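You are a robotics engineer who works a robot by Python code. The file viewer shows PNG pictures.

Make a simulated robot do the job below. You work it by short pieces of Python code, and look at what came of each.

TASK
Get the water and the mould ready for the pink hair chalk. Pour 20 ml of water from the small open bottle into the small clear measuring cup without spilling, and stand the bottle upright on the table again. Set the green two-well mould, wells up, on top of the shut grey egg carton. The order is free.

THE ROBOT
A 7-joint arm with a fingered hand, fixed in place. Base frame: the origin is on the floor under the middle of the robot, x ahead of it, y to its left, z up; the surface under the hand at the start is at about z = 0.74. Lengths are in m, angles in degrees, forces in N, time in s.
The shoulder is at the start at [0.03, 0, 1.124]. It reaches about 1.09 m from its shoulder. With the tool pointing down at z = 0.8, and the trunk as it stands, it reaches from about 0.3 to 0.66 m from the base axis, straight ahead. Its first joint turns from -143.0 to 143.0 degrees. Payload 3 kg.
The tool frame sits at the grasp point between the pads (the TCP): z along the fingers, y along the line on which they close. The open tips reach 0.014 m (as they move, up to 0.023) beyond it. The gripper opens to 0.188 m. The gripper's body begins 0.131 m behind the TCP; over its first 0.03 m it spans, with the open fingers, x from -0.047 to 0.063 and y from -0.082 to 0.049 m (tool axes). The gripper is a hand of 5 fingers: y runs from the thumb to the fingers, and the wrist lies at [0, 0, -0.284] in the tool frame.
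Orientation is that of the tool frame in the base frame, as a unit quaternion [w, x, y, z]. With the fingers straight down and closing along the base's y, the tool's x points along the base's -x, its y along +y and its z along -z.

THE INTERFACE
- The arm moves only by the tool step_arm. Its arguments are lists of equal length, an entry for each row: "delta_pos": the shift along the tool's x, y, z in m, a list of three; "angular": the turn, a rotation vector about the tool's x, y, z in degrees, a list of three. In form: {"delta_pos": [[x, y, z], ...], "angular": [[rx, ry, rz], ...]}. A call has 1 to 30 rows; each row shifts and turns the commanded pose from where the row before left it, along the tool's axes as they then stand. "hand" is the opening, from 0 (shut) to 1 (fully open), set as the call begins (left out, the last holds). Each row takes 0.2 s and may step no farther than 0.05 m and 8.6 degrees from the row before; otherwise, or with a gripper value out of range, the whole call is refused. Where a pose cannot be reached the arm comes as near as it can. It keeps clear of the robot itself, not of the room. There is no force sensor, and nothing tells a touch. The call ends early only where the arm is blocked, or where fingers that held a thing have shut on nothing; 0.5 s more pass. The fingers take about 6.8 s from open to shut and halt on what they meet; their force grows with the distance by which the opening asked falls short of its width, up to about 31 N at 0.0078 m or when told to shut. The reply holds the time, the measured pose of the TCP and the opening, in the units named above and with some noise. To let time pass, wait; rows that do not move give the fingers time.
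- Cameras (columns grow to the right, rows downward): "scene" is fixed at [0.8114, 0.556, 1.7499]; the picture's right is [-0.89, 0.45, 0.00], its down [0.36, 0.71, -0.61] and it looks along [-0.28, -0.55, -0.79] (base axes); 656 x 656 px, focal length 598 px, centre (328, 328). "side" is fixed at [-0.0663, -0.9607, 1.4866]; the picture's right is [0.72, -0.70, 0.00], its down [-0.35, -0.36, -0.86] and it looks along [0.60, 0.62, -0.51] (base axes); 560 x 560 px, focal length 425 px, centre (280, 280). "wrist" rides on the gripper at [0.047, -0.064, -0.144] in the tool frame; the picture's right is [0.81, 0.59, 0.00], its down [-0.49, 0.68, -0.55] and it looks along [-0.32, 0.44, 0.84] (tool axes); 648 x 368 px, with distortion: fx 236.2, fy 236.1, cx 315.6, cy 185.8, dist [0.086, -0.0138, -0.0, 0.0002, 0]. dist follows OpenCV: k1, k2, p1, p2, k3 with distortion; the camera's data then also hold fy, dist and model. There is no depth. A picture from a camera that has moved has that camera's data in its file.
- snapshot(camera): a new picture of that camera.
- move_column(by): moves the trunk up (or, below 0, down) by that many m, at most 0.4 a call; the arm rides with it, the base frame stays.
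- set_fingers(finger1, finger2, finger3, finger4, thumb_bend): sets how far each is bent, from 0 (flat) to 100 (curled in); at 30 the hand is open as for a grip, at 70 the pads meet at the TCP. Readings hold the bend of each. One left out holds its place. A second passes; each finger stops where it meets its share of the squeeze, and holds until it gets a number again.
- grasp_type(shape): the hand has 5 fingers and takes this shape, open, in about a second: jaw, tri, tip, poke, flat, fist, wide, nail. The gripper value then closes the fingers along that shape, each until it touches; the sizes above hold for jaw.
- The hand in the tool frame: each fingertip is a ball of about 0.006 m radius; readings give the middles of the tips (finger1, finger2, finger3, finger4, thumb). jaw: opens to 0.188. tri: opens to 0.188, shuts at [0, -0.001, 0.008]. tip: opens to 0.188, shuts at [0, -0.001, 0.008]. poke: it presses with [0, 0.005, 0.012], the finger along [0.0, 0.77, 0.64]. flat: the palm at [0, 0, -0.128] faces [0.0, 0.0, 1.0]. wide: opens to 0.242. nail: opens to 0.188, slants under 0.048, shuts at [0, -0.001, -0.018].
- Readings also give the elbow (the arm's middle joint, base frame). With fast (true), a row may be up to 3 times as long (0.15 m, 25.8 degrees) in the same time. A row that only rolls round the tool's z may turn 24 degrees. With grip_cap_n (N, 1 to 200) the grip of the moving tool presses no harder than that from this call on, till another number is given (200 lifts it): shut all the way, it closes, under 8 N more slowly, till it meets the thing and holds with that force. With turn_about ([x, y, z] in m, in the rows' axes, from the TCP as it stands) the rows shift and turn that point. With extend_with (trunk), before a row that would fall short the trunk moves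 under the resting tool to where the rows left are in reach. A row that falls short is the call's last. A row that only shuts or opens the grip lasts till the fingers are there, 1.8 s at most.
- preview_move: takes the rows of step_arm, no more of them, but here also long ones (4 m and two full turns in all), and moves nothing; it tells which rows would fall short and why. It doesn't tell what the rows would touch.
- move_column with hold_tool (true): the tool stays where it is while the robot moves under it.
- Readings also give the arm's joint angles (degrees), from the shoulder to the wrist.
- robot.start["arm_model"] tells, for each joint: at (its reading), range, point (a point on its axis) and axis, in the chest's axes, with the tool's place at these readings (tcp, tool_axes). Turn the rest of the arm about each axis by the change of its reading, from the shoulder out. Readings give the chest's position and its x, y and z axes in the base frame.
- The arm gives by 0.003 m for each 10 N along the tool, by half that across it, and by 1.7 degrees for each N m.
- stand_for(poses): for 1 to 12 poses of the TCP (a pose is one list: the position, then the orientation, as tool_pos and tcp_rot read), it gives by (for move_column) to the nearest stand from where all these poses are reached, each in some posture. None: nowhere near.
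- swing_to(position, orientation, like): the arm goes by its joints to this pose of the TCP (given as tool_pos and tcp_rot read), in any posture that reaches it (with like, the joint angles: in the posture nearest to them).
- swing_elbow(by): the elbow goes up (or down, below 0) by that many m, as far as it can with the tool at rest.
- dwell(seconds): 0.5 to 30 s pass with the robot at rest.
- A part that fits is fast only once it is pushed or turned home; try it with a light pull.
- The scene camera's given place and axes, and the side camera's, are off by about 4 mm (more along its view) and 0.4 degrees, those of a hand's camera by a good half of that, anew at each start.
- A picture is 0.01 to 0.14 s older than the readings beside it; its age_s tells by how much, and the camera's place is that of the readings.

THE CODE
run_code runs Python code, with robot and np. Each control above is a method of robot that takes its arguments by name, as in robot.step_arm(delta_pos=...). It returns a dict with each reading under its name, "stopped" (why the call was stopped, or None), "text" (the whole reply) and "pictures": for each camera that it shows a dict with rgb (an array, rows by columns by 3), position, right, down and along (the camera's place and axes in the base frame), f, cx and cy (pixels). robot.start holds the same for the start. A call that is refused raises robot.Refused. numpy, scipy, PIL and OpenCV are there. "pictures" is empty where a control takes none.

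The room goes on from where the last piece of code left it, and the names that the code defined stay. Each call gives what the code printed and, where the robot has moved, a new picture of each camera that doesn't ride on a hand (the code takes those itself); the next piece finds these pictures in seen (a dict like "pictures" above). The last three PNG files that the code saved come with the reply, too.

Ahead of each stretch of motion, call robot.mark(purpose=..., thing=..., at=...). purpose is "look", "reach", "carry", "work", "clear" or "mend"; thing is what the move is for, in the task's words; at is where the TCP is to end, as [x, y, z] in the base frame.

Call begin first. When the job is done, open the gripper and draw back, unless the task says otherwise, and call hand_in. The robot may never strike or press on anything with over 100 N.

Request:
begin()

```text
The code runs in /workdir/runs/start0.
time: 0.0
tool_pos: [0.4524, -0.3367, 1.0243]
tcp_rot: [0.0, 0.0, 1.0, 0.0]
opening: 0.1878
shape: jaw
bend: [30.0, 30.0, 30.0, 30.0, 30.0]
fingertips: [[0.0946, -0.0319, 0.0083], [0.0587, 0.0813, 0.0078], [-0.059, 0.081, 0.0079], [-0.0953, -0.0309, 0.0085], [0.0, -0.0995, 0.0077]]
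joint angles: [25.8, 16.8, 10.2, 15.1, -13.9, 22.6, -126.5]
elbow: [0.3142, -0.2338, 1.454]
trunk travel left (down, up): [-0.232, 0.258]
chest position: [-0.0002, -0.0006, 1.2088]
chest axes: [[1.0, -0.0002, 0.0], [0.0002, 1.0, 0.0], [0.0, 0.0, 1.0]]
at 0 s; pictures: scene, side
```

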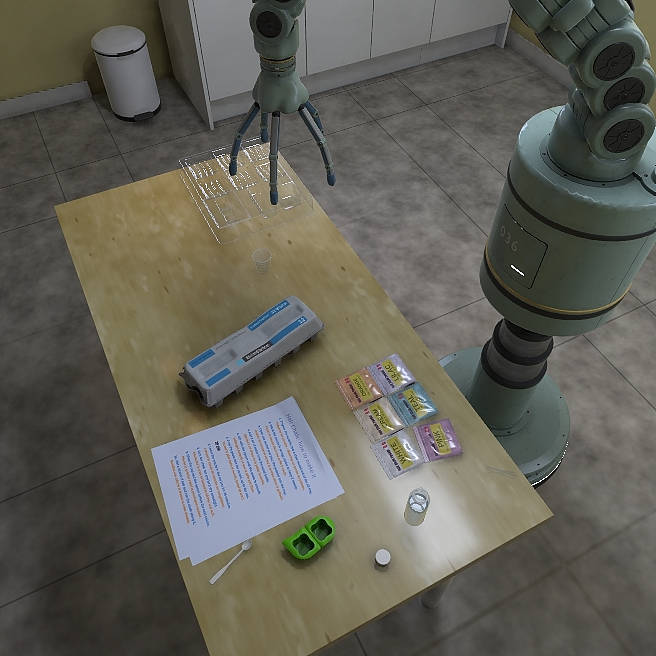

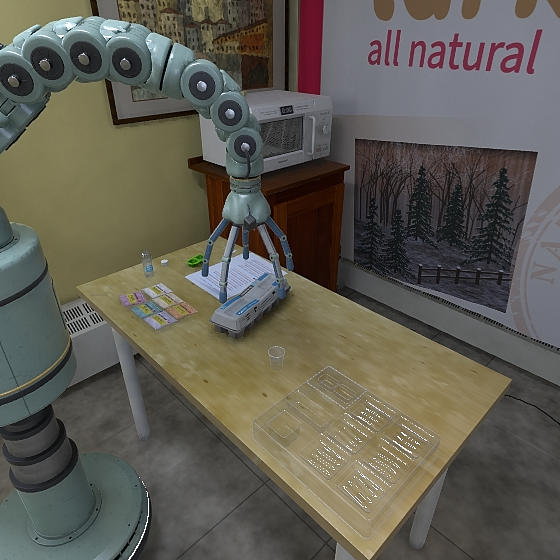

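```python
from PIL import Image
import cv2, json
s=robot.start
print(s.keys())
print(s['arm_model'])
for k,v in s['pictures'].items():
    print(k,{a:b for a,b in v.items() if a!='rgb'})
def crop(p,box,scale,name):
    im=Image.fromarray(p['rgb'] if isinstance(p,dict) else p).crop(box)
    im=im.resize((im.width*scale,im.height*scale),Image.BICUBIC); im.save(name)
sc=s['pictures']['scene']; sd=s['pictures']['side']
crop(sc,(260,460,460,600),6,'a.png')
crop(sc,(160,220,340,420),5,'b.png')
crop(sd,(110,230,310,380),6,'c.png')
```

```text
dict_keys(['stopped', 'text', 'time', 'tool_pos', 'tcp_rot', 'opening', 'shape', 'bend', 'fingertips', 'joint angles', 'elbow', 'trunk travel left (down, up)', 'chest position', 'chest axes', 'pictures', 'arm_model'])
{'at': [25.85, 16.82, 10.23, 15.13, -13.91, 22.6, -126.54], 'range': [[-141.0, 141.0], [-24.0, 37.0], [-36.0, 36.0], [-17.0, 37.0], [-164.0, 164.0], [-39.0, 39.0], [-172.0, 172.0]], 'point': [[0.03, 0.0, -0.085], [0.076, -0.0223, 0.1085], [0.1547, -0.0724, 0.1851], [0.3126, -0.232, 0.2437], [0.3576, -0.2654, 0.2208], [0.4528, -0.336, 0.1009], [0.4528, -0.336, 0.0409]], 'axis': [[0.0, 0.0, -1.0], [1.308, 2.6998, 0.0], [1.1462, -0.5553, -1.542], [2.6042, 2.9026, 0.8904], [0.7438, -0.5515, -0.3777], [1.7868, 2.4099, 0.0001], [0.0, 0.0001, -1.0]], 'slides': [False, False, False, False, False, False, False], 'tcp': [0.4528, -0.336, -0.183], 'tool_axes': [[-1.0, 0.0002, 0.0], [0.0002, 1.0, 0.0001], [0.0, 0.0001, -1.0]]}
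scene {'position': array([0.8114, 0.556 , 1.7499]), 'right': array([-0.8929,  0.4502,  0.    ]), 'down': array([ 0.356 ,  0.7062, -0.6121]), 'along': array([-0.2755, -0.5465, -0.7908]), 'f': 598.5, 'cx': 328.0, 'cy': 328.0, 'age_s': 0.086}
wrist {'position': array([ 0.4063, -0.4   ,  1.1693]), 'right': array([-8.094e-01,  5.873e-01,  7.000e-04]), 'down': array([0.4925, 0.678 , 0.5456]), 'along': array([ 0.32 ,  0.442, -0.838]), 'f': 236.2, 'cx': 315.6, 'cy': 185.8, 'fy': 236.1, 'dist': array([ 0.086 , -0.0138, -0.    ,  0.0002,  0.    ]), 'model': 'radial', 'age_s': 0.086}
side {'position': array([-0.0663, -0.9607,  1.4866]), 'right': array([ 0.7175, -0.6966,  0.    ]), 'down': array([-0.3525, -0.3631, -0.8625]), 'along': array([ 0.6008,  0.6188, -0.5061]), 'f': 425.3, 'cx': 280.0, 'cy': 280.0, 'age_s': 0.091}
at 0 s; pictures: a.png, b.png, c.png
```

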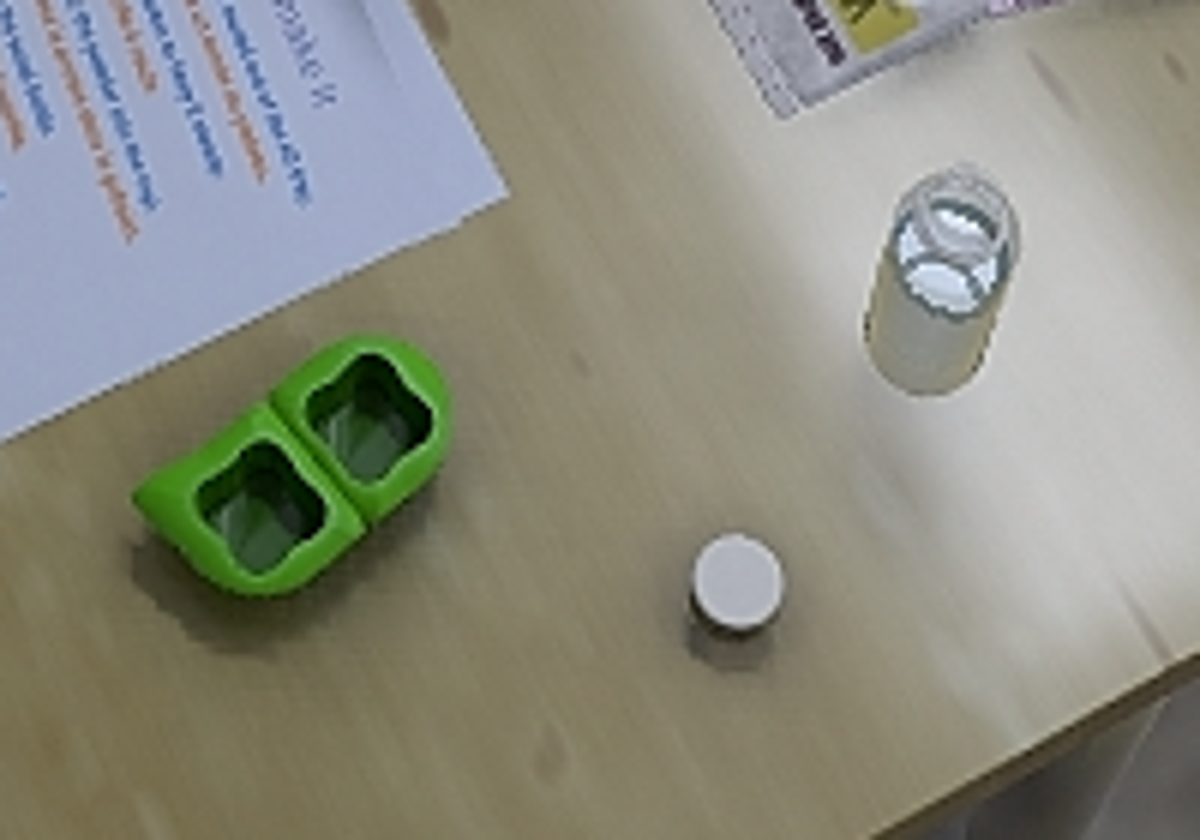

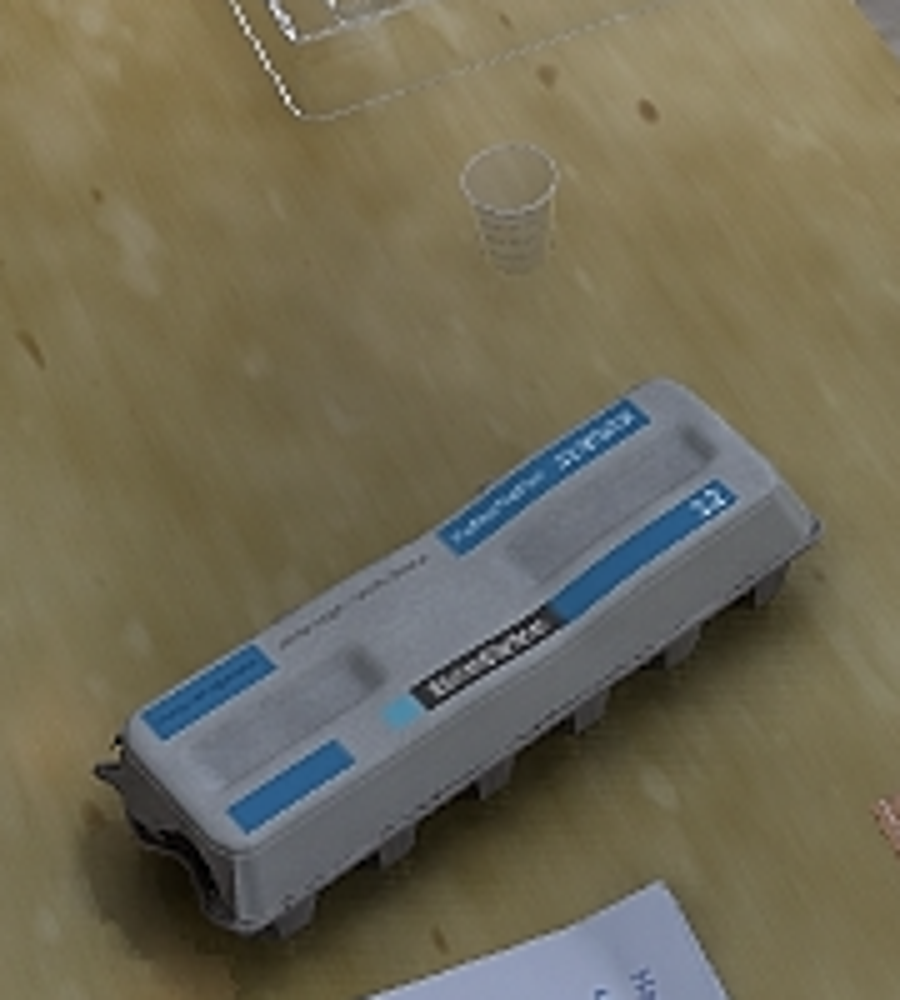

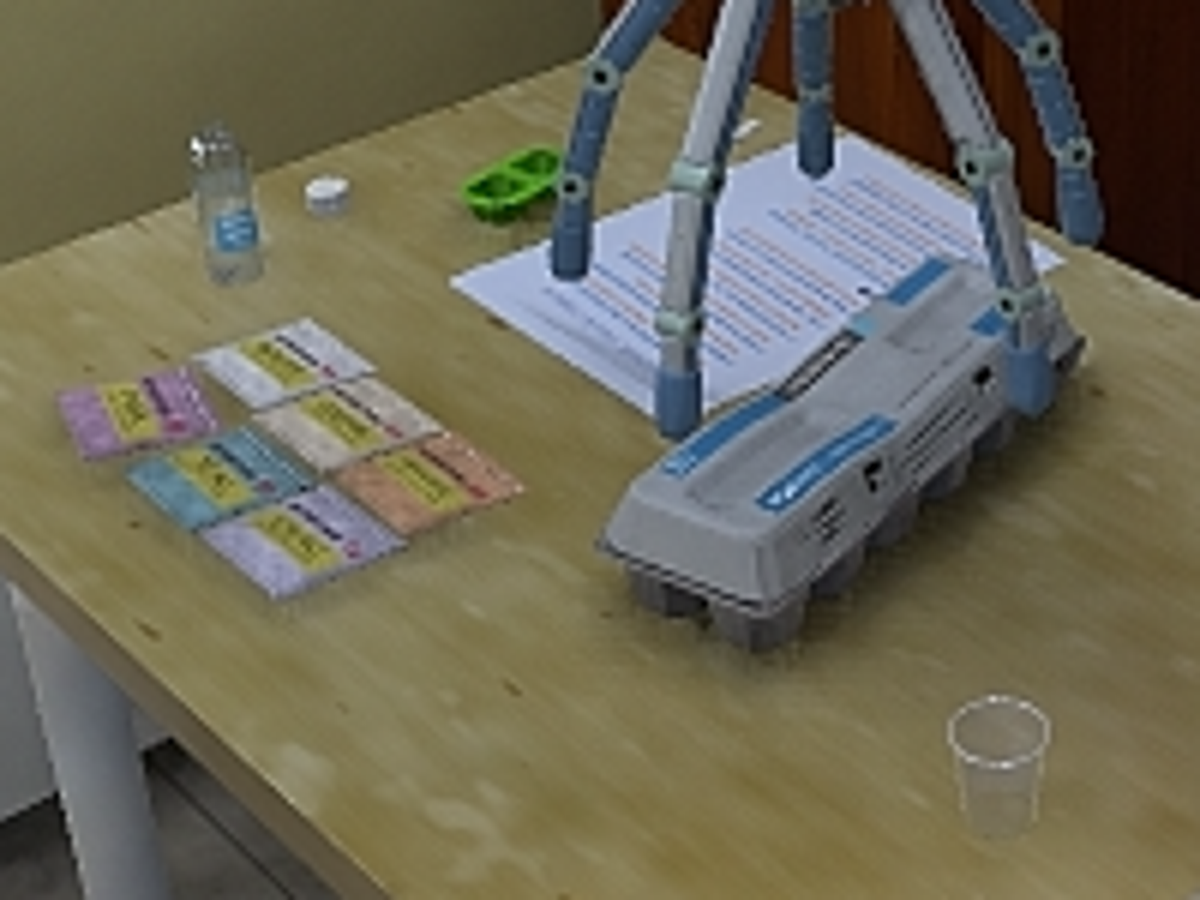

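```python
from scipy.spatial.transform import Rotation as R
def ray(p,u,v):
    if 'dist' in p:
        K=np.array([[p['f'],0,p['cx']],[0,p['fy'],p['cy']],[0,0,1]])
        x,y=cv2.undistortPoints(np.array([[[u,v]]],float),K,np.array(p['dist']))[0,0]
    else:
        x=(u-p['cx'])/p['f']; y=(v-p['cy'])/p['f']
    d=x*np.array(p['right'])+y*np.array(p['down'])+np.array(p['along'])
    return np.array(p['position']),d/np.linalg.norm(d)
def onz(p,u,v,z):
    o,d=ray(p,u,v); return o+d*(z-o[2])/d[2]
def tri(*obs):
    A=np.zeros((3,3));b=np.zeros(3);rs=[]
    for p,u,v in obs:
        o,d=ray(p,u,v);M=np.eye(3)-np.outer(d,d);A+=M;b+=M@o;rs.append((o,M))
    x=np.linalg.solve(A,b)
    return x,[float(np.linalg.norm(M@(x-o))) for o,M in rs]
def proj(p,X):
    X=np.atleast_2d(X)-np.array(p['position'])
    x=X@np.array(p['right']);y=X@np.array(p['down']);z=X@np.array(p['along'])
    x=x/z;y=y/z
    if 'dist' in p:
        k1,k2,p1,p2,k3=p['dist'];r2=x*x+y*y;g=1+k1*r2+k2*r2**2+k3*r2**3
        x,y=x*g+2*p1*x*y+p2*(r2+2*x*x),y*g+p1*(r2+2*y*y)+2*p2*x*y
    return np.stack([p['cx']+p['f']*x,p['cy']+p.get('fy',p['f'])*y],-1)
def avg(cam,n=8):
    ims=[]
    for i in range(n):
        r=robot.snapshot(camera=cam); p=r['pictures'][cam]; ims.append(p['rgb'].astype(float))
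    p=dict(p); p['rgb']=np.clip(np.mean(ims,0),0,255).round().astype(np.uint8); return p
sc=avg('scene');sd=avg('side');wr=avg('wrist')
print(robot.snapshot(camera='wrist')['text'])
crop(wr,(0,0,648,368),2,'a.png')
crop(sc,(390,475,450,535),14,'b.png')
crop(sd,(125,240,185,290),16,'c.png')
print('cup rim',tri((sc,160+509/5,220+178/5),(sd,110+999/6,230+731/6)))
print('bottle top',tri((sc,260+963/6,460+208/6),(sd,110+213/6,230+135/6)))
print('cap top',tri((sc,260+738/6,460+580/6),(sd,110+327/6,230+187/6)))
print('paper corner',tri((sc,260+510/6,460+195/6),(sd,110+451/6,230+281/6)))
print('table corner',tri((sc,553,516),(sd,77,287)))
print('table corner',tri((sc,54,206),(sd,512,380)))
```

```text
taken
cup rim (array([ 0.51287269, -0.35713687,  0.78662824]), [0.004151346226489608, 0.00415134622648957])
bottle top (array([0.51026318, 0.28942633, 0.83334136]), [0.0015184763939352956, 0.0015184763939352886])
cap top (array([0.59474863, 0.32808943, 0.75426148]), [0.0015665045567823355, 0.0015665045567824648])
paper corner (array([0.59682668, 0.19898943, 0.740332  ]), [0.0009937487611711255, 0.0009937487611713174])
table corner (array([0.2970799 , 0.39650871, 0.73909217]), [0.000867448661303826, 0.0008674486613038772])
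table corner (array([ 0.90064821, -0.80007672,  0.73792993]), [0.004576991938725519, 0.004576991938725794])
at 0 s; pictures: a.png, b.png, c.png
```

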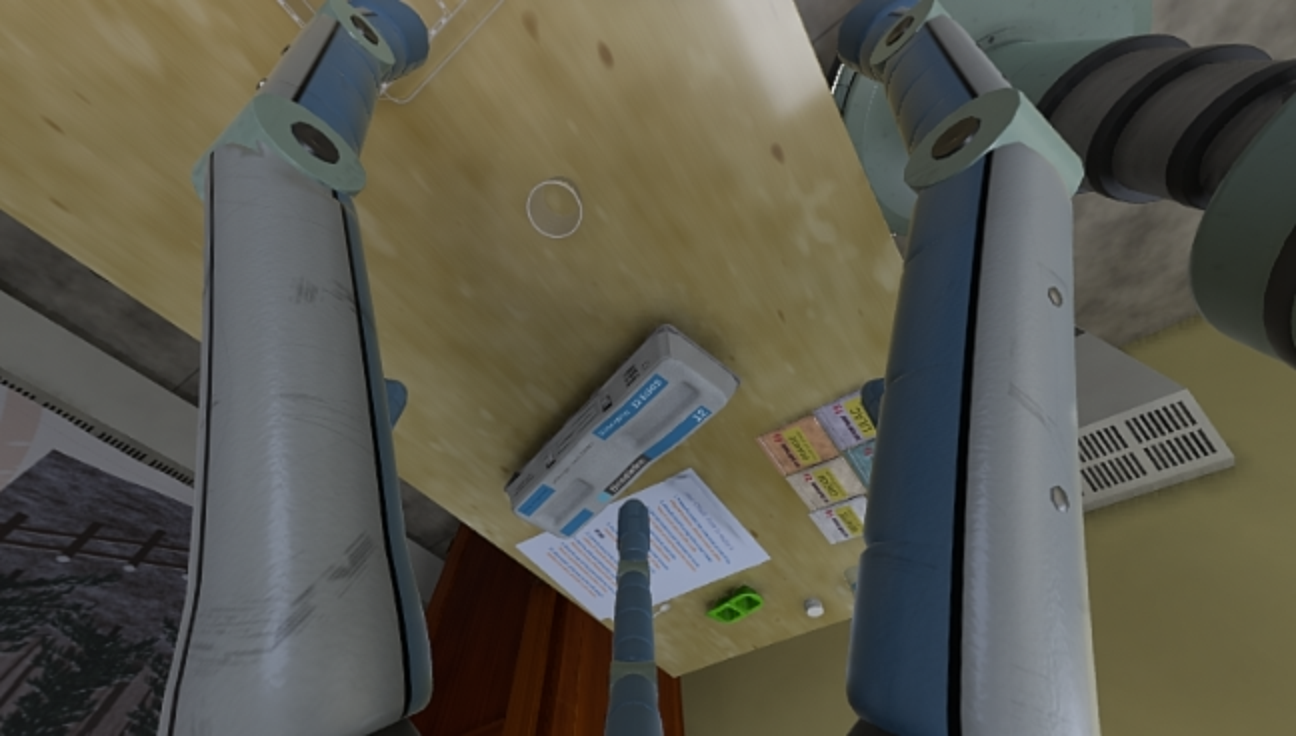

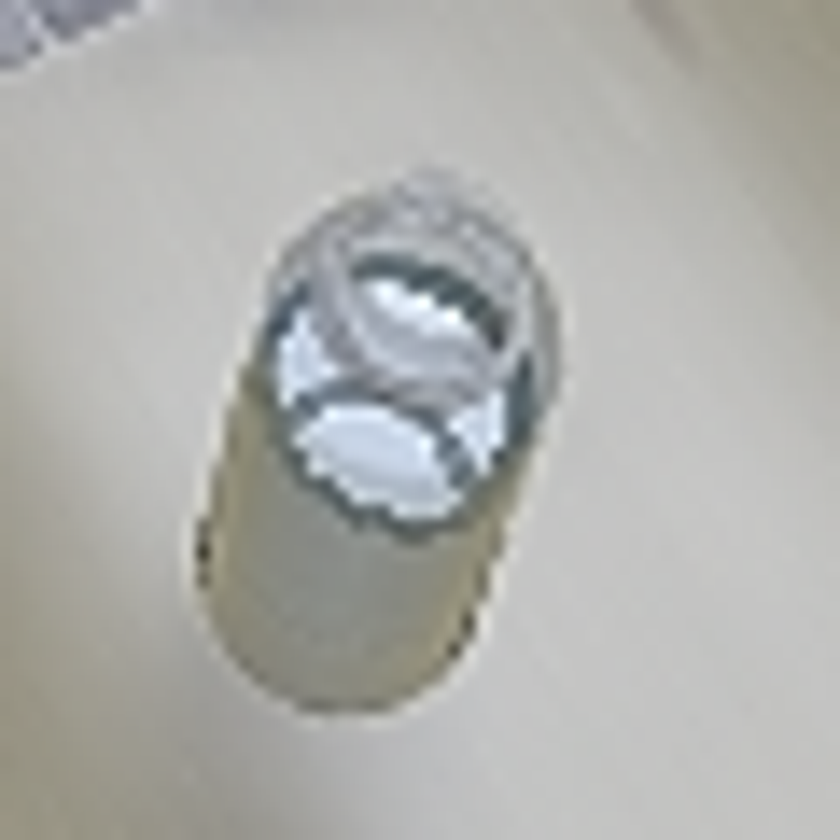

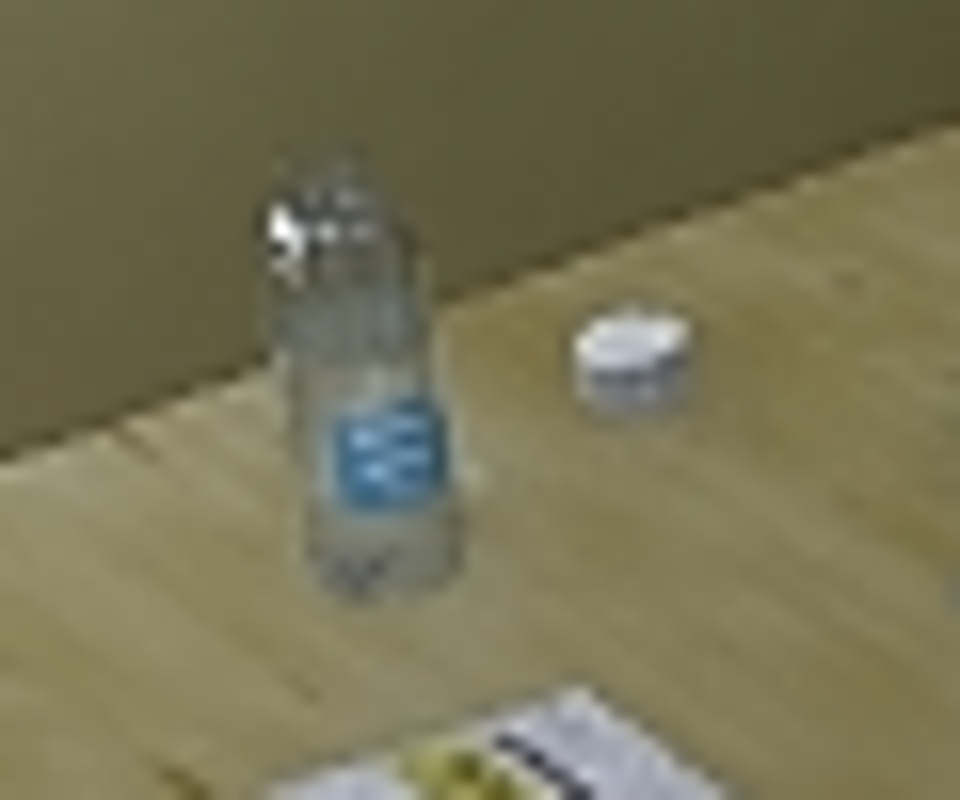

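```python
crop(sc,(210,40,360,220),6,'a.png')
crop(sd,(185,150,315,320),6,'b.png')
def up(p,box,scale):
    im=Image.fromarray(p['rgb'] if isinstance(p,dict) else p).crop(box)
    return np.array(im.resize((im.width*scale,im.height*scale),Image.BICUBIC))
def stretch(a,lo=0.5,hi=99.5):
    a=a.astype(float);l,h=np.percentile(a,[lo,hi]);return np.clip((a-l)/(h-l)*255,0,255).astype(np.uint8)
Image.fromarray(np.hstack([stretch(up(sc,(244,242,280,280),14)),stretch(up(sd,(258,338,294,376),14)),stretch(up(wr,(259,85,295,123),14))])).save('c.png')
import inspect
print([m for m in dir(robot) if not m.startswith('_')])
```

```text
['Refused', 'start']
at 0 s; pictures: a.png, b.png, c.png
```

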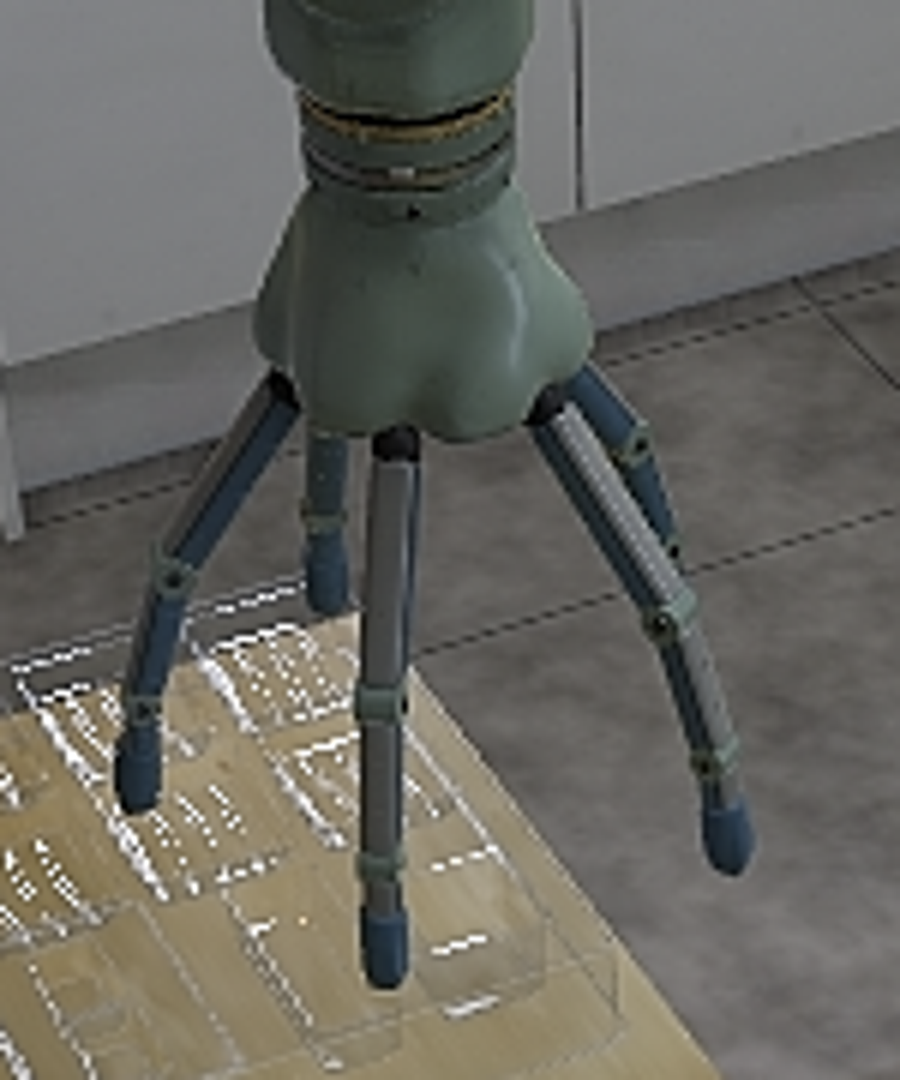

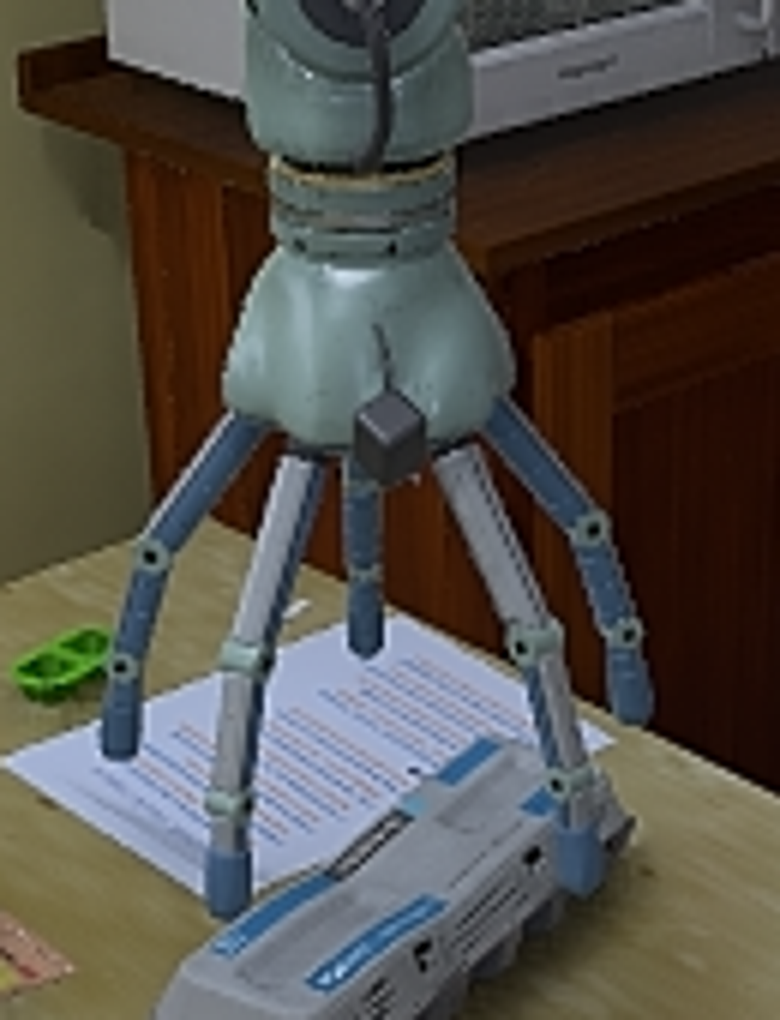

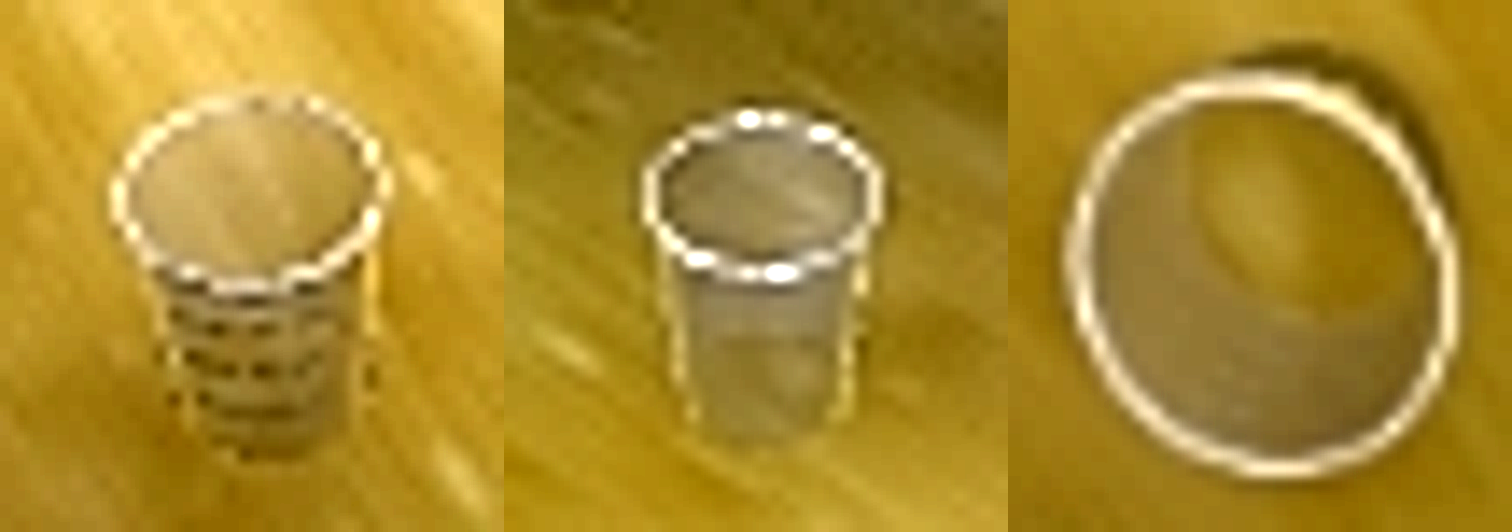

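```python
def Rq(q): return R.from_quat([q[1],q[2],q[3],q[0]])
def qR(r):
    q=r.as_quat(); return [float(q[3]),float(q[0]),float(q[1]),float(q[2])]
P0=np.array(s['tool_pos']);R0=Rq(s['tcp_rot'])
fang=np.radians([-18,54,126,198,270])
fdir=np.stack([np.cos(fang),np.sin(fang),0*fang],1)
def inplane(p,u,v,i,off=0):
    o,d=ray(p,u,v);o=R0.inv().apply(o-P0);d=R0.inv().apply(d)
    n=np.cross(fdir[i],[0,0,1]); 
    if n@o<0:n=-n
    t=(off-o@n)/(d@n);x=o+t*d
    return np.round([x@fdir[i],x[2]],4)
for i,pts in [(1,[(250,420),(151,555),(120,666),(120,742)]),(3,[(495,415),(591,528),(624,634),(633,705)])]:
    print(i,[inplane(sd,185+a/6,150+b/6,i,o) for (a,b),o in zip(pts,[0,.007,.006,0])])
for i,pts in [(3,[(283,390),(172,579),(142,708),(138,795)]),(1,[(548,405),(661,623),(706,765),(730,852)])]:
    print(i,[inplane(sc,210+a/6,40+b/6,i,o) for (a,b),o in zip(pts,[0,.007,.006,0])])
tips=R0.apply(np.array(s['fingertips']))+P0
print((proj(sd,tips)-[185,150])*6);print((proj(sc,tips)-[210,40])*6);print(proj(wr,tips)*2)
r=robot.stand_for(poses=[[0.69,0.23,0.76,0,0,1,0]]);print(r)
r=robot.preview_move(delta_pos=[[-0.23,0.57,0.26]],angular=[[0,0,0]]);print(r)
```

```text
1 [array([ 0.0479, -0.1259]), array([ 0.0854, -0.0751]), array([ 0.1014, -0.0289]), array([0.1067, 0.0067])]
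3 [array([ 0.0407, -0.1237]), array([ 0.0746, -0.0768]), array([ 0.089 , -0.0304]), array([0.0964, 0.0043])]
3 [array([ 0.0435, -0.1347]), array([ 0.0828, -0.0797]), array([ 0.0975, -0.034 ]), array([0.103 , 0.0032])]
1 [array([ 0.0392, -0.1369]), array([ 0.0793, -0.0803]), array([ 0.0938, -0.0333]), array([0.0992, 0.0022])]
[[248.81298686 902.95079215]
 [137.16378306 745.68922649]
 [378.60145401 644.88423113]
 [641.75081422 712.61562829]
 [589.85400621 873.67793095]]
[[674.67301487 644.69254774]
 [732.19924077 867.53921147]
 [391.332078   978.0284085 ]
 [148.70026737 807.61045752]
 [337.03682145 611.49107082]]
[[856.82564295  33.97576623]
 [875.18876738 393.32745792]
 [630.30602803 511.15630753]
 [386.36464538 391.73097822]
 [401.34661744  38.10494879]]
{'stopped': None, 'text': 'by: None', 'by': None, 'pictures': {}}
{'stopped': None, 'text': 'would fall short: row 1 (row 1: joint 2 at its end (1 is at the shoulder); short by 0.09 m and 0.0 degrees; no clear posture reaches the last pose from here; it does with the tool turned by [11.0, -11.0, 0.0] degrees about the base axes; with extend_with the robot looks for a place from which the rows are in reach)\nfingertips at the last pose, as now bent (base frame): [[0.588, 0.203, 0.758], [0.624, 0.315, 0.758], [0.742, 0.315, 0.758], [0.778, 0.203, 0.758], [0.683, 0.134, 0.758]]', 'would fall short': 'row 1 (row 1: joint 2 at its end (1 is at the shoulder); short by 0.09 m and 0.0 degrees; no clear posture reaches the last pose from here; it does with the tool turned by [11.0, -11.0, 0.0] degrees about the base axes; with extend_with the robot looks for a place from which the rows are in reach)', 'fingertips at the last pose, as now bent (base frame)': [[0.588, 0.203, 0.758], [0.624, 0.315, 0.758], [0.742, 0.315, 0.758], [0.778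, 0.203, 0.758], [0.683, 0.134, 0.758]], 'pictures': {}}
at 0 s; pictures: scene, side
```

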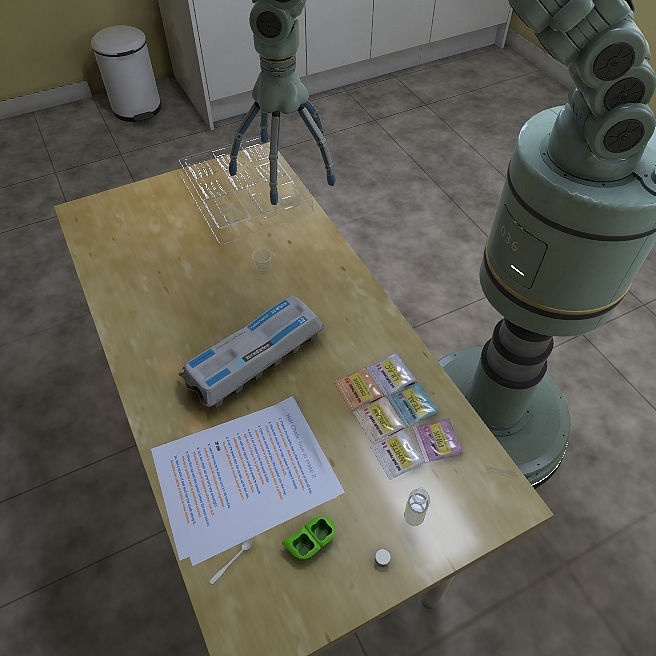

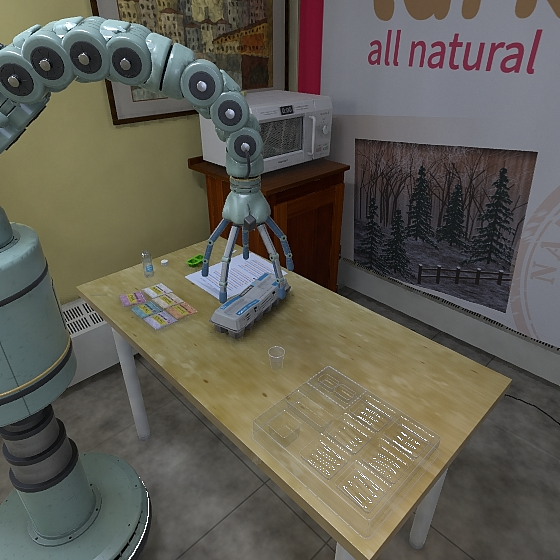

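```python
def ori(az,pitch,roll=0):
    # tool z heads along az, pitch below horizontal; thumb (-y) up at roll 0
    a,t=np.radians([az,pitch]);z=np.array([np.cos(a)*np.cos(t),np.sin(a)*np.cos(t),-np.sin(t)])
    u=np.array([np.cos(a)*np.sin(t),np.sin(a)*np.sin(t),np.cos(t)]);y=-u;x=np.cross(y,z)
    return R.from_matrix(np.stack([x,y,z],1))*R.from_rotvec([0,0,np.radians(roll)])
def sf(*ps): return robot.stand_for(poses=[[float(v) for v in p]+qR(r) for p,r in ps])['by']
import time
t=time.time()
for name,p in [('bottle',[0.51,0.289,0.80]),('cup',[0.50,-0.32,0.82])]:
    a0=np.degrees(np.arctan2(p[1],p[0]-0.03));print(name,a0)
    for pitch in [15,30,45,60]:
        print(pitch,[(d,sf((p,ori(a0+d,pitch)))) for d in [-90,-60,-30,0,30,60,90]])
print('mould',[(pt,sf(([0.69,0.23,0.76],ori(19,pt)))) for pt in [85,80,75,70,60]])
print(time.time()-t)
```

```text
bottle 31.051445137489182
15 [(-90, None), (-60, -0.1), (-30, 0.0), (0, 0.0), (30, 0.0), (60, -0.1), (90, None)]
30 [(-90, -0.2), (-60, 0.0), (-30, 0.0), (0, 0.0), (30, 0.0), (60, 0.0), (90, -0.2)]
45 [(-90, 0.0), (-60, 0.0), (-30, 0.0), (0, 0.0), (30, 0.0), (60, 0.0), (90, 0.0)]
60 [(-90, 0.0), (-60, 0.0), (-30, 0.0), (0, 0.0), (30, 0.0), (60, 0.0), (90, 0.0)]
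cup -34.249033006811956
15 [(-90, None), (-60, -0.1), (-30, 0.0), (0, 0.0), (30, 0.0), (60, -0.1), (90, None)]
30 [(-90, -0.2), (-60, 0.0), (-30, 0.0), (0, 0.0), (30, 0.0), (60, 0.0), (90, -0.2)]
45 [(-90, 0.0), (-60, 0.0), (-30, 0.0), (0, 0.0), (30, 0.0), (60, 0.0), (90, 0.0)]
60 [(-90, 0.0), (-60, 0.0), (-30, 0.0), (0, 0.0), (30, 0.0), (60, 0.0), (90, 0.0)]
mould [(85, None), (80, None), (75, 0.0), (70, 0.0), (60, 0.0)]
3.5379045009613037
at 0 s; pictures: scene, side
```

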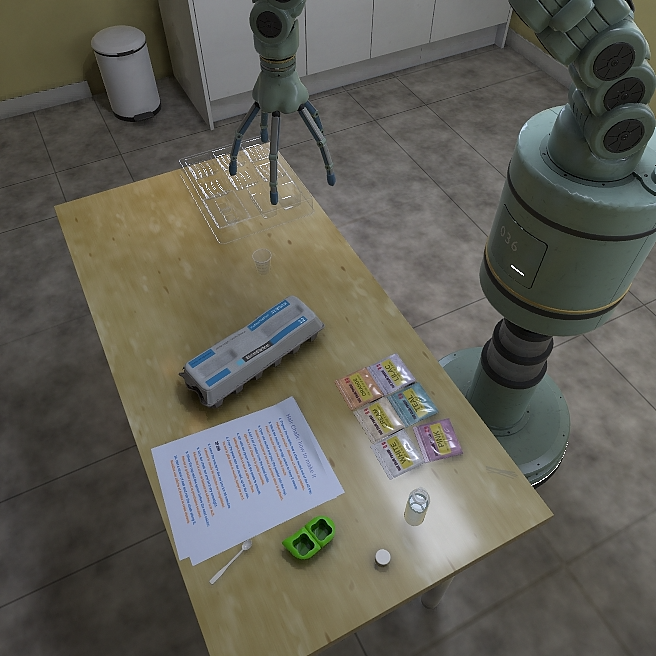

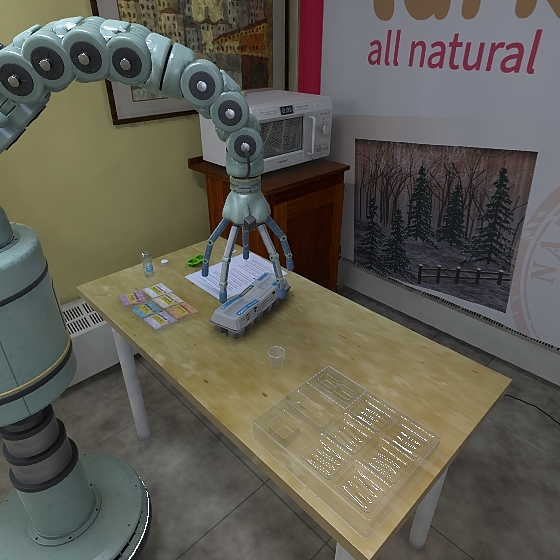

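```python
from scipy.optimize import least_squares
from scipy.spatial.transform import Slerp
def fk(q,cz=1.2088,pts=False):
    q=np.radians(q);L=0.0606
    p=np.array([0.03,0,cz]);r=R.from_rotvec([0,0,-q[0]]);P=[p.copy()]
    for ax,a,ls in [([0,1,0],q[1],[L]*3),([1,0,0],q[2],[L]*2),([0,1,0],q[3],[L]*4),([0,0,1],q[4],[0.0577]),([0,1,0],q[5],[0.06]*3),([0,0,1],q[6],[0.224])]:
        for l in ls:
            r=r*R.from_rotvec(np.array(ax)*a);p=p+r.apply([0,0,l]);P.append(p.copy())
    r=r*Roff
    return (p,r,np.array(P)) if pts else (p,r)
Roff=R.identity();q0=np.array(s['arm_model']['at'])
p,r=fk(q0);print(p,np.degrees((r.inv()*R0).as_rotvec()));Roff=R.from_rotvec([0,0,np.round(np.degrees((r.inv()*R0).as_rotvec()[2])/90)*np.pi/2])
lim=np.array(s['arm_model']['range'])
def ik(p,r,q,cz=1.2088):
    def f(x):
        a,b=fk(x,cz);return np.r_[(a-p)*100,(b*r.inv()).as_rotvec()*30,(x-q)*np.array([1,3,2,4,1,3,1])*0.002]
    o=least_squares(f,np.clip(q,lim[:,0]+.01,lim[:,1]-.01),bounds=(lim[:,0],lim[:,1]));return o.x,np.linalg.norm(o.fun[:6])
def rows(p,r,poses):
    D=[];A=[]
    for pp,rr in poses:
        D.append([float(v) for v in r.inv().apply(np.array(pp)-p)]);A.append([float(v) for v in np.degrees((r.inv()*rr).as_rotvec())]);p=np.array(pp);r=rr
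    return dict(delta_pos=D,angular=A)
def lerp(a,b,n):
    S=Slerp([0,1],R.concatenate([a[1],b[1]]));return [(np.array(a[0])*(1-t)+np.array(b[0])*t,S(t)) for t in np.linspace(0,1,n+1)[1:]]
B=np.array([0.510,0.289]);C=np.array([0.513,-0.357])
def hv(a):return np.array([np.cos(np.radians(a)),np.sin(np.radians(a)),0])
for off in [-45,-30,-15,0,15,30,45]:
    az=31+off;az2=-33+off
    g=np.r_[B,0.803]-0.015*hv(az)
    pc=np.r_[C,0.82]+0.04*hv(az2+90)-0.015*hv(az2)
    way=[(g-0.08*hv(az)+[0,0,0.1],ori(az,30)),(g,ori(az,20)),(g+[0,0,0.12],ori(az,20)),([0.56,0,0.93],ori(off,20)),(pc+[0,0,0.1],ori(az2,20)),(pc,ori(az2,20,90))]
    o=robot.preview_move(**rows(P0,R0,way));print(off,o['text'].split('\n')[0][:300])
    q=q0;a=(P0,R0)
    for i,w in enumerate(way):
        for pp,rr in lerp(a,w,10 if i==0 else 3):q,e=ik(pp,rr,q)
        a=w
        if i in(1,5):print('   ',q.round(0),round(e,3))
```

```text
[ 0.45325781 -0.33633288  1.02606529] [-2.86313934e-03 -2.81243631e-03  8.99838596e+01]
-45 would fall short: row 1, 2, 3, 4, 5, 6 (row 1: joint 4 at its end (1 is at the shoulder); short by 0.384 m and 55.0 degrees; another posture of the arm reaches the last pose; with extend_with the robot looks for a place from which the rows are in reach)
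    [ -72.   33.    2.   21.   75.  -23. -172.] 2.725
    [   8.   34.   -5.   15.   85.  -23. -108.] 0.0
-30 would fall short: row 1, 2, 3, 4 (row 1: joint 4 at its end (1 is at the shoulder); short by 0.398 m and 66.0 degrees; another posture of the arm reaches the last pose; with extend_with the robot looks for a place from which the rows are in reach)
    [ -56.   33.   -8.   24.   68.  -26. -167.] 0.0
    [ 22.  32. -14.  21.  69. -25. -89.] 0.0
-15 would fall short: row 1, 2, 3, 4, 5, 6 (row 1: joint 4 at its end (1 is at the shoulder); short by 0.391 m and 75.0 degrees; another posture of the arm reaches the last pose; with extend_with the robot looks for a place from which the rows are in reach)
    [ -38.   33.  -16.   27.   53.  -30. -160.] 0.001
    [ 23.  32. -10.  27.  43. -29. -77.] 0.0
0 would fall short: row 1, 2, 3, 4, 5, 6 (row 1: joint 4 at its end (1 is at the shoulder); short by 0.374 m and 82.0 degrees; another posture of the arm reaches the last pose; with extend_with the robot looks for a place from which the rows are in reach)
    [  -5.   34.  -29.   29.   33.  -33. -172.] 0.002
    [ 61.  32. -31.  27.  33. -30. -83.] 0.0
15 would fall short: row 1, 2, 3, 4, 5, 6 (row 1: joint 4 at its end (1 is at the shoulder); short by 0.347 m and 87.0 degrees; another posture of the arm reaches the last pose; with extend_with the robot looks for a place from which the rows are in reach)
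    [  11.   30.  -36.   29.   16.  -31. -172.] 2.97
    [  64.   32.  -12.   28.  -20.  -31. -101.] 0.0
30 would fall short: row 1, 2, 3 (row 1: joint 4 at its end (1 is at the shoulder); short by 0.301 m and 85.0 degrees; another posture of the arm reaches the last pose; with extend_with the robot looks for a place from which the rows are in reach)
    [  59.   37.  -33.   17.  -64.  -15. -172.] 3.462
    [ 91.  33. -21.  23. -44. -24. -98.] 0.001
45 every row is in reach
    [ -18.   35.   17.   17.  -94.  -26. -171.] 0.001
    [ 43.  34.  20.  17. -97. -26. -77.] 0.001
at 0 s; pictures: scene, side
```

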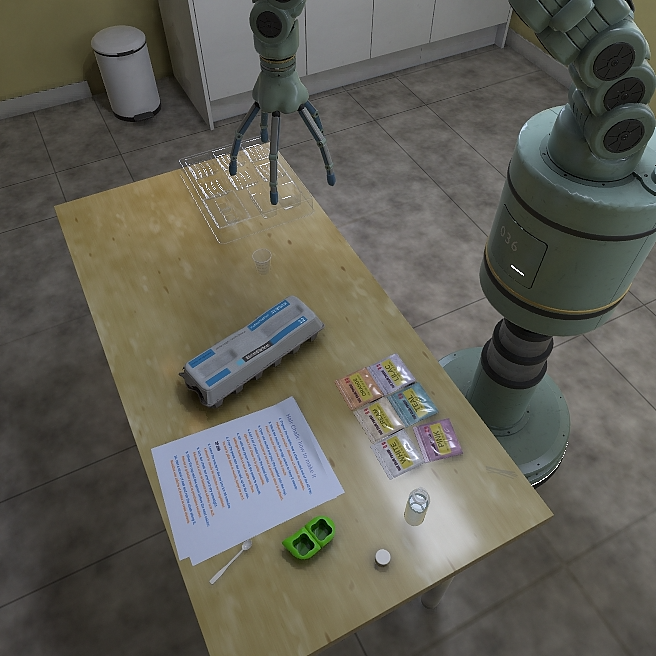

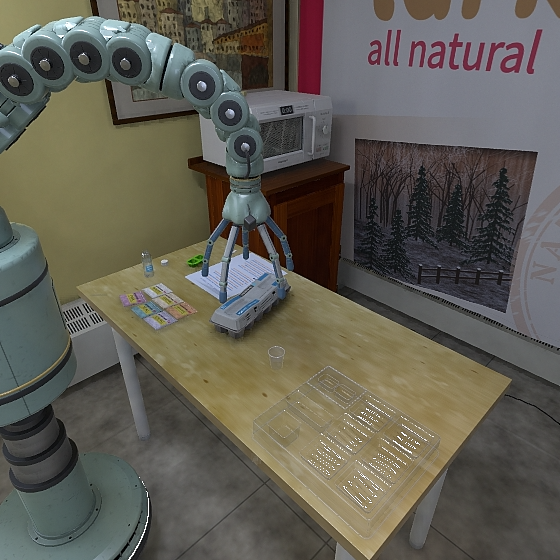

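```python
def fing(b,P):
    r0,z0,L1,L2,L3,a0,k1,k2,k3=P
    a1=np.radians(a0-k1*b);a2=a1-np.radians(k2*b);a3=a2-np.radians(k3*b)
    o=[np.array([r0,z0])]
    for L,a in((L1,a1),(L2,a2),(L3,a3)):o.append(o[-1]+L*np.array([np.sin(a),np.cos(a)]))
    return np.array(o)
FP0=np.array([0.037,-0.141,0.077,0.049,0.038,49.5,.515,.53,.37])
fdata=[(30,0.1,0.008),(70,0.0062,0.008)]
def fitf():
    def f(P):
        e=[(fing(b,P)[3]-[r,z])*3000 for b,r,z in fdata]
        e+=[(fing(30,P)[1]-[.080,-.077])*400,(fing(30,P)[2]-[.095,-.030])*400,(P-FP0)/np.array([.004,.006,.005,.003,.003,5,.1,.1,.1])]
        e+=[[(max(fing(b,P)[3,1] for b in range(40,60))-0.017)*1000]]
        return np.concatenate(e)
    return least_squares(f,FP0,x_scale=np.abs(FP0)).x
FP=fitf();print(FP.round(4))
for b in [20,30,45,50,52,55,57,60,62,70]:print(b,fing(b,FP).round(4).tolist())
def handpts(bends):
    out=[]
    for i,b in enumerate(bends):
        k=fing(b,FP);k=np.vstack([np.linspace(k[j],k[j+1],6) for j in range(3)])
        out.append(k[:,:1]*fdir[i]+k[:,1:]*np.array([0,0,1]))
    return np.array(out)
for pt in [15,20,25]:
    r=ori(0,pt)
    h=r.apply(handpts([56,51,51,56,30]).reshape(-1,3));c=r.apply(handpts([62.5,56,56,62.5,30])[:,-1])
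    print(pt,'lowest',h[:,2].min().round(4),'contacts',c[:2].round(4).tolist())
print('carton top corners',[onz(sc,160+a/5,220+b/5,0.81).round(3) for a,b in[(660,378),(770,480),(235,855),(125,720)]])
print(tri((sc,160+722/5,220+481/5),(sd,110+680/6,230+479/6),(wr,703/2,405/2)))
print(tri((sc,160+650/5,220+422/5),(sd,110+756/6,230+499/6),(wr,669/2,382/2)))
print('tray',[onz(sd,a,b,0.74).round(3) for a,b in[(253,435),(328,378),(366,538)]],onz(sc,220,243,0.74))
print('mould',tri((sc,260+370/6,460+420/6),(sd,110+497/6,230+185/6)))
q,e=ik(np.r_[B,0.803]-0.015*hv(76),ori(76,20),np.array([0,33,0,18,95,25,0.]));print(q.round(0),e,fk(q,pts=True)[2].round(3))
```

```text
[ 3.51000e-02 -1.41200e-01  7.78000e-02  4.92000e-02  3.82000e-02
  4.94915e+01  5.37000e-01  4.79500e-01  3.26600e-01]
20 [[0.0351, -0.1412], [0.0838, -0.0805], [0.1078, -0.0375], [0.1225, -0.0022]]
30 [[0.0351, -0.1412], [0.0779, -0.0762], [0.094, -0.0296], [0.1001, 0.0081]]
45 [[0.0351, -0.1412], [0.0684, -0.0708], [0.0716, -0.0217], [0.0644, 0.0158]]
50 [[0.0351, -0.1412], [0.0651, -0.0693], [0.0639, -0.0201], [0.0523, 0.0163]]
52 [[0.0351, -0.1412], [0.0637, -0.0688], [0.0608, -0.0196], [0.0475, 0.0162]]
55 [[0.0351, -0.1412], [0.0617, -0.068], [0.0562, -0.0191], [0.0404, 0.0157]]
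57 [[0.0351, -0.1412], [0.0603, -0.0675], [0.0531, -0.0188], [0.0357, 0.0152]]
60 [[0.0351, -0.1412], [0.0582, -0.0668], [0.0484, -0.0186], [0.0287, 0.0141]]
62 [[0.0351, -0.1412], [0.0568, -0.0664], [0.0453, -0.0186], [0.0241, 0.0132]]
70 [[0.0351, -0.1412], [0.0512, -0.065], [0.033, -0.0193], [0.0062, 0.008]]
15 lowest -0.0436 contacts [[0.0143, -0.0218, 0.0035], [0.007, -0.0224, -0.0337]]
20 lowest -0.0435 contacts [[0.0146, -0.0218, 0.0022], [0.004, -0.0224, -0.0342]]
25 lowest -0.0435 contacts [[0.0147, -0.0218, 0.001], [0.001, -0.0224, -0.0344]]
carton top corners [array([ 0.512, -0.203,  0.81 ]), array([ 0.495, -0.134,  0.81 ]), array([ 0.748, -0.063,  0.81 ]), array([ 0.765, -0.139,  0.81 ])]
(array([ 0.5106885 , -0.14047708,  0.80950147]), [0.0026439364141933714, 0.002383445630471802, 0.000834594432102499])
(array([ 0.52335737, -0.18109986,  0.81068989]), [0.003171391083835746, 0.0019345089837746966, 0.001446221081232287])
tray [array([ 0.322, -0.478,  0.74 ]), array([ 0.57 , -0.477,  0.74 ]), array([ 0.32 , -0.774,  0.74 ])] [ 0.57475384 -0.48857349  0.74      ]
mould (array([0.66498446, 0.24674211, 0.76085773]), [0.002023786423751992, 0.002023786423751762])
[ 5. 34.  2. 19. 94. 23.  5.] 8.464952820521531e-05 [[ 0.03   0.     1.209]
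 [ 0.064 -0.003  1.259]
 [ 0.12  -0.007  1.282]
 [ 0.179 -0.012  1.27 ]
 [ 0.238 -0.018  1.258]
 [ 0.296 -0.027  1.246]
 [ 0.348 -0.035  1.216]
 [ 0.388 -0.041  1.17 ]
 [ 0.411 -0.045  1.114]
 [ 0.416 -0.047  1.054]
 [ 0.42  -0.048  0.996]
 [ 0.429 -0.026  0.941]
 [ 0.442  0.016  0.9  ]
 [ 0.455  0.07   0.88 ]
 [ 0.506  0.274  0.803]]
at 0 s; pictures: none, as the robot has not moved
```

```python
state=dict(s);cmd=(P0.copy(),R0)
def show(o):
    print({k:o[k] for k in ['stopped','time','tool_pos','tcp_rot','opening','bend','fingertips','joint angles','chest position'] if k in o})
def maxstep(rw):return max(np.linalg.norm(rw['delta_pos'],axis=1)),max(np.linalg.norm(rw['angular'],axis=1))
def go(poses,check=True,**kw):
    global cmd,state
    rw=rows(*cmd,poses)
    if check:
        t=robot.preview_move(**rw)['text'].split('\n')[0]
        if 'every row' not in t: raise Exception(t)
    o=robot.step_arm(**rw,**kw);state=o;cmd=(np.array(poses[-1][0]),poses[-1][1]);show(o)
    print('err mm',((np.array(o['tool_pos'])-cmd[0])*1000).round(1),'deg',np.degrees((Rq(o['tcp_rot'])*cmd[1].inv()).as_rotvec()).round(2))
    return o
def ease(n,a=0.2):
    t=(np.arange(n)+.5)/n;v=np.minimum(1,np.minimum(t,1-t)/a);return np.cumsum(v)/v.sum()
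def bez(ctrl,t):
    c=np.array(ctrl,float)
    while len(c)>1:c=c[:-1]*(1-t)+c[1:]*t
    return c[0]
def curve(ctrl,ra,rb,n,a=0.2):
    S=Slerp([0,1],R.concatenate([ra,rb]));return [(bez(ctrl,t),S(min(t,1))) for t in ease(n,a)]
AZ=76
g=np.r_[B,0.801]-0.009*hv(AZ)
pre=g-0.085*hv(AZ)+[0,0,0.04]
path=curve([P0,[0.54,-0.15,1.02],pre-0.13*hv(AZ)+[0.05,0,0.10],pre],R0,ori(AZ,20),28,0.15)
rw=rows(*cmd,path);print(maxstep(rw),robot.preview_move(**rw)['text'])
H=handpts([55,49,49,55,30]).reshape(-1,3)
print([ (round(p[1],2),round((r.apply(H)+p)[:,2].min(),3)) for p,r in path[::3]])
robot.mark(purpose='reach',thing='small open bottle',at=[float(v) for v in g])
o=robot.set_fingers(finger1=55,finger2=49,finger3=49,finger4=55);show(o)
o=go(path)
w1=avg('wrist');st1=state
crop(w1,(0,0,648,368),2,'a.png')
```

```text
(np.float64(0.025676354373677178), np.float64(7.078734291566359)) every row is in reach
fingertips at the last pose, as now bent (base frame): [[0.585, 0.193, 0.869], [0.54, 0.165, 0.763], [0.426, 0.194, 0.763], [0.4, 0.24, 0.869], [0.498, 0.239, 0.933]]
[(np.float64(-0.33), np.float64(1.008)), (np.float64(-0.29), np.float64(1.0)), (np.float64(-0.22), np.float64(0.982)), (np.float64(-0.14), np.float64(0.957)), (np.float64(-0.07), np.float64(0.929)), (np.float64(0.0), np.float64(0.898)), (np.float64(0.07), np.float64(0.866)), (np.float64(0.13), np.float64(0.835)), (np.float64(0.18), np.float64(0.805)), (np.float64(0.2), np.float64(0.794))]
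{'stopped': None, 'time': 1.3, 'tool_pos': [0.4524, -0.3366, 1.0243], 'tcp_rot': [0.0, 0.0, 1.0, 0.0], 'opening': 0.0825, 'bend': [51.0, 46.0, 46.0, 51.0, 33.0], 'fingertips': [[0.0471, -0.0146, 0.0112], [0.0366, 0.0487, 0.0092], [-0.0361, 0.0496, 0.0087], [-0.0469, -0.0147, 0.0118], [0.0, -0.0995, 0.0077]], 'joint angles': [25.8, 16.8, 10.2, 15.1, -13.9, 22.6, -126.5], 'chest position': [-0.0002, -0.0006, 1.2088]}
{'stopped': None, 'time': 7.5, 'tool_pos': [0.4872, 0.1975, 0.8429], 'tcp_rot': [-0.569, 0.813, -0.102, 0.068], 'opening': 0.0812, 'bend': [55.0, 49.0, 49.0, 55.0, 34.0], 'fingertips': [[0.0392, -0.0128, 0.0068], [0.0331, 0.045, 0.0086], [-0.0336, 0.0452, 0.0079], [-0.0394, -0.0132, 0.0072], [0.0, -0.0995, 0.0077]], 'joint angles': [49.5, 32.6, -22.9, 18.4, -84.9, -21.0, -168.7], 'chest position': [-0.0005, -0.0011, 1.2091]}
err mm [-0.1 -0.3  1.9] deg [ 0.01  0.32 -0.08]
at 8 s; pictures: scene, side, a.png
```

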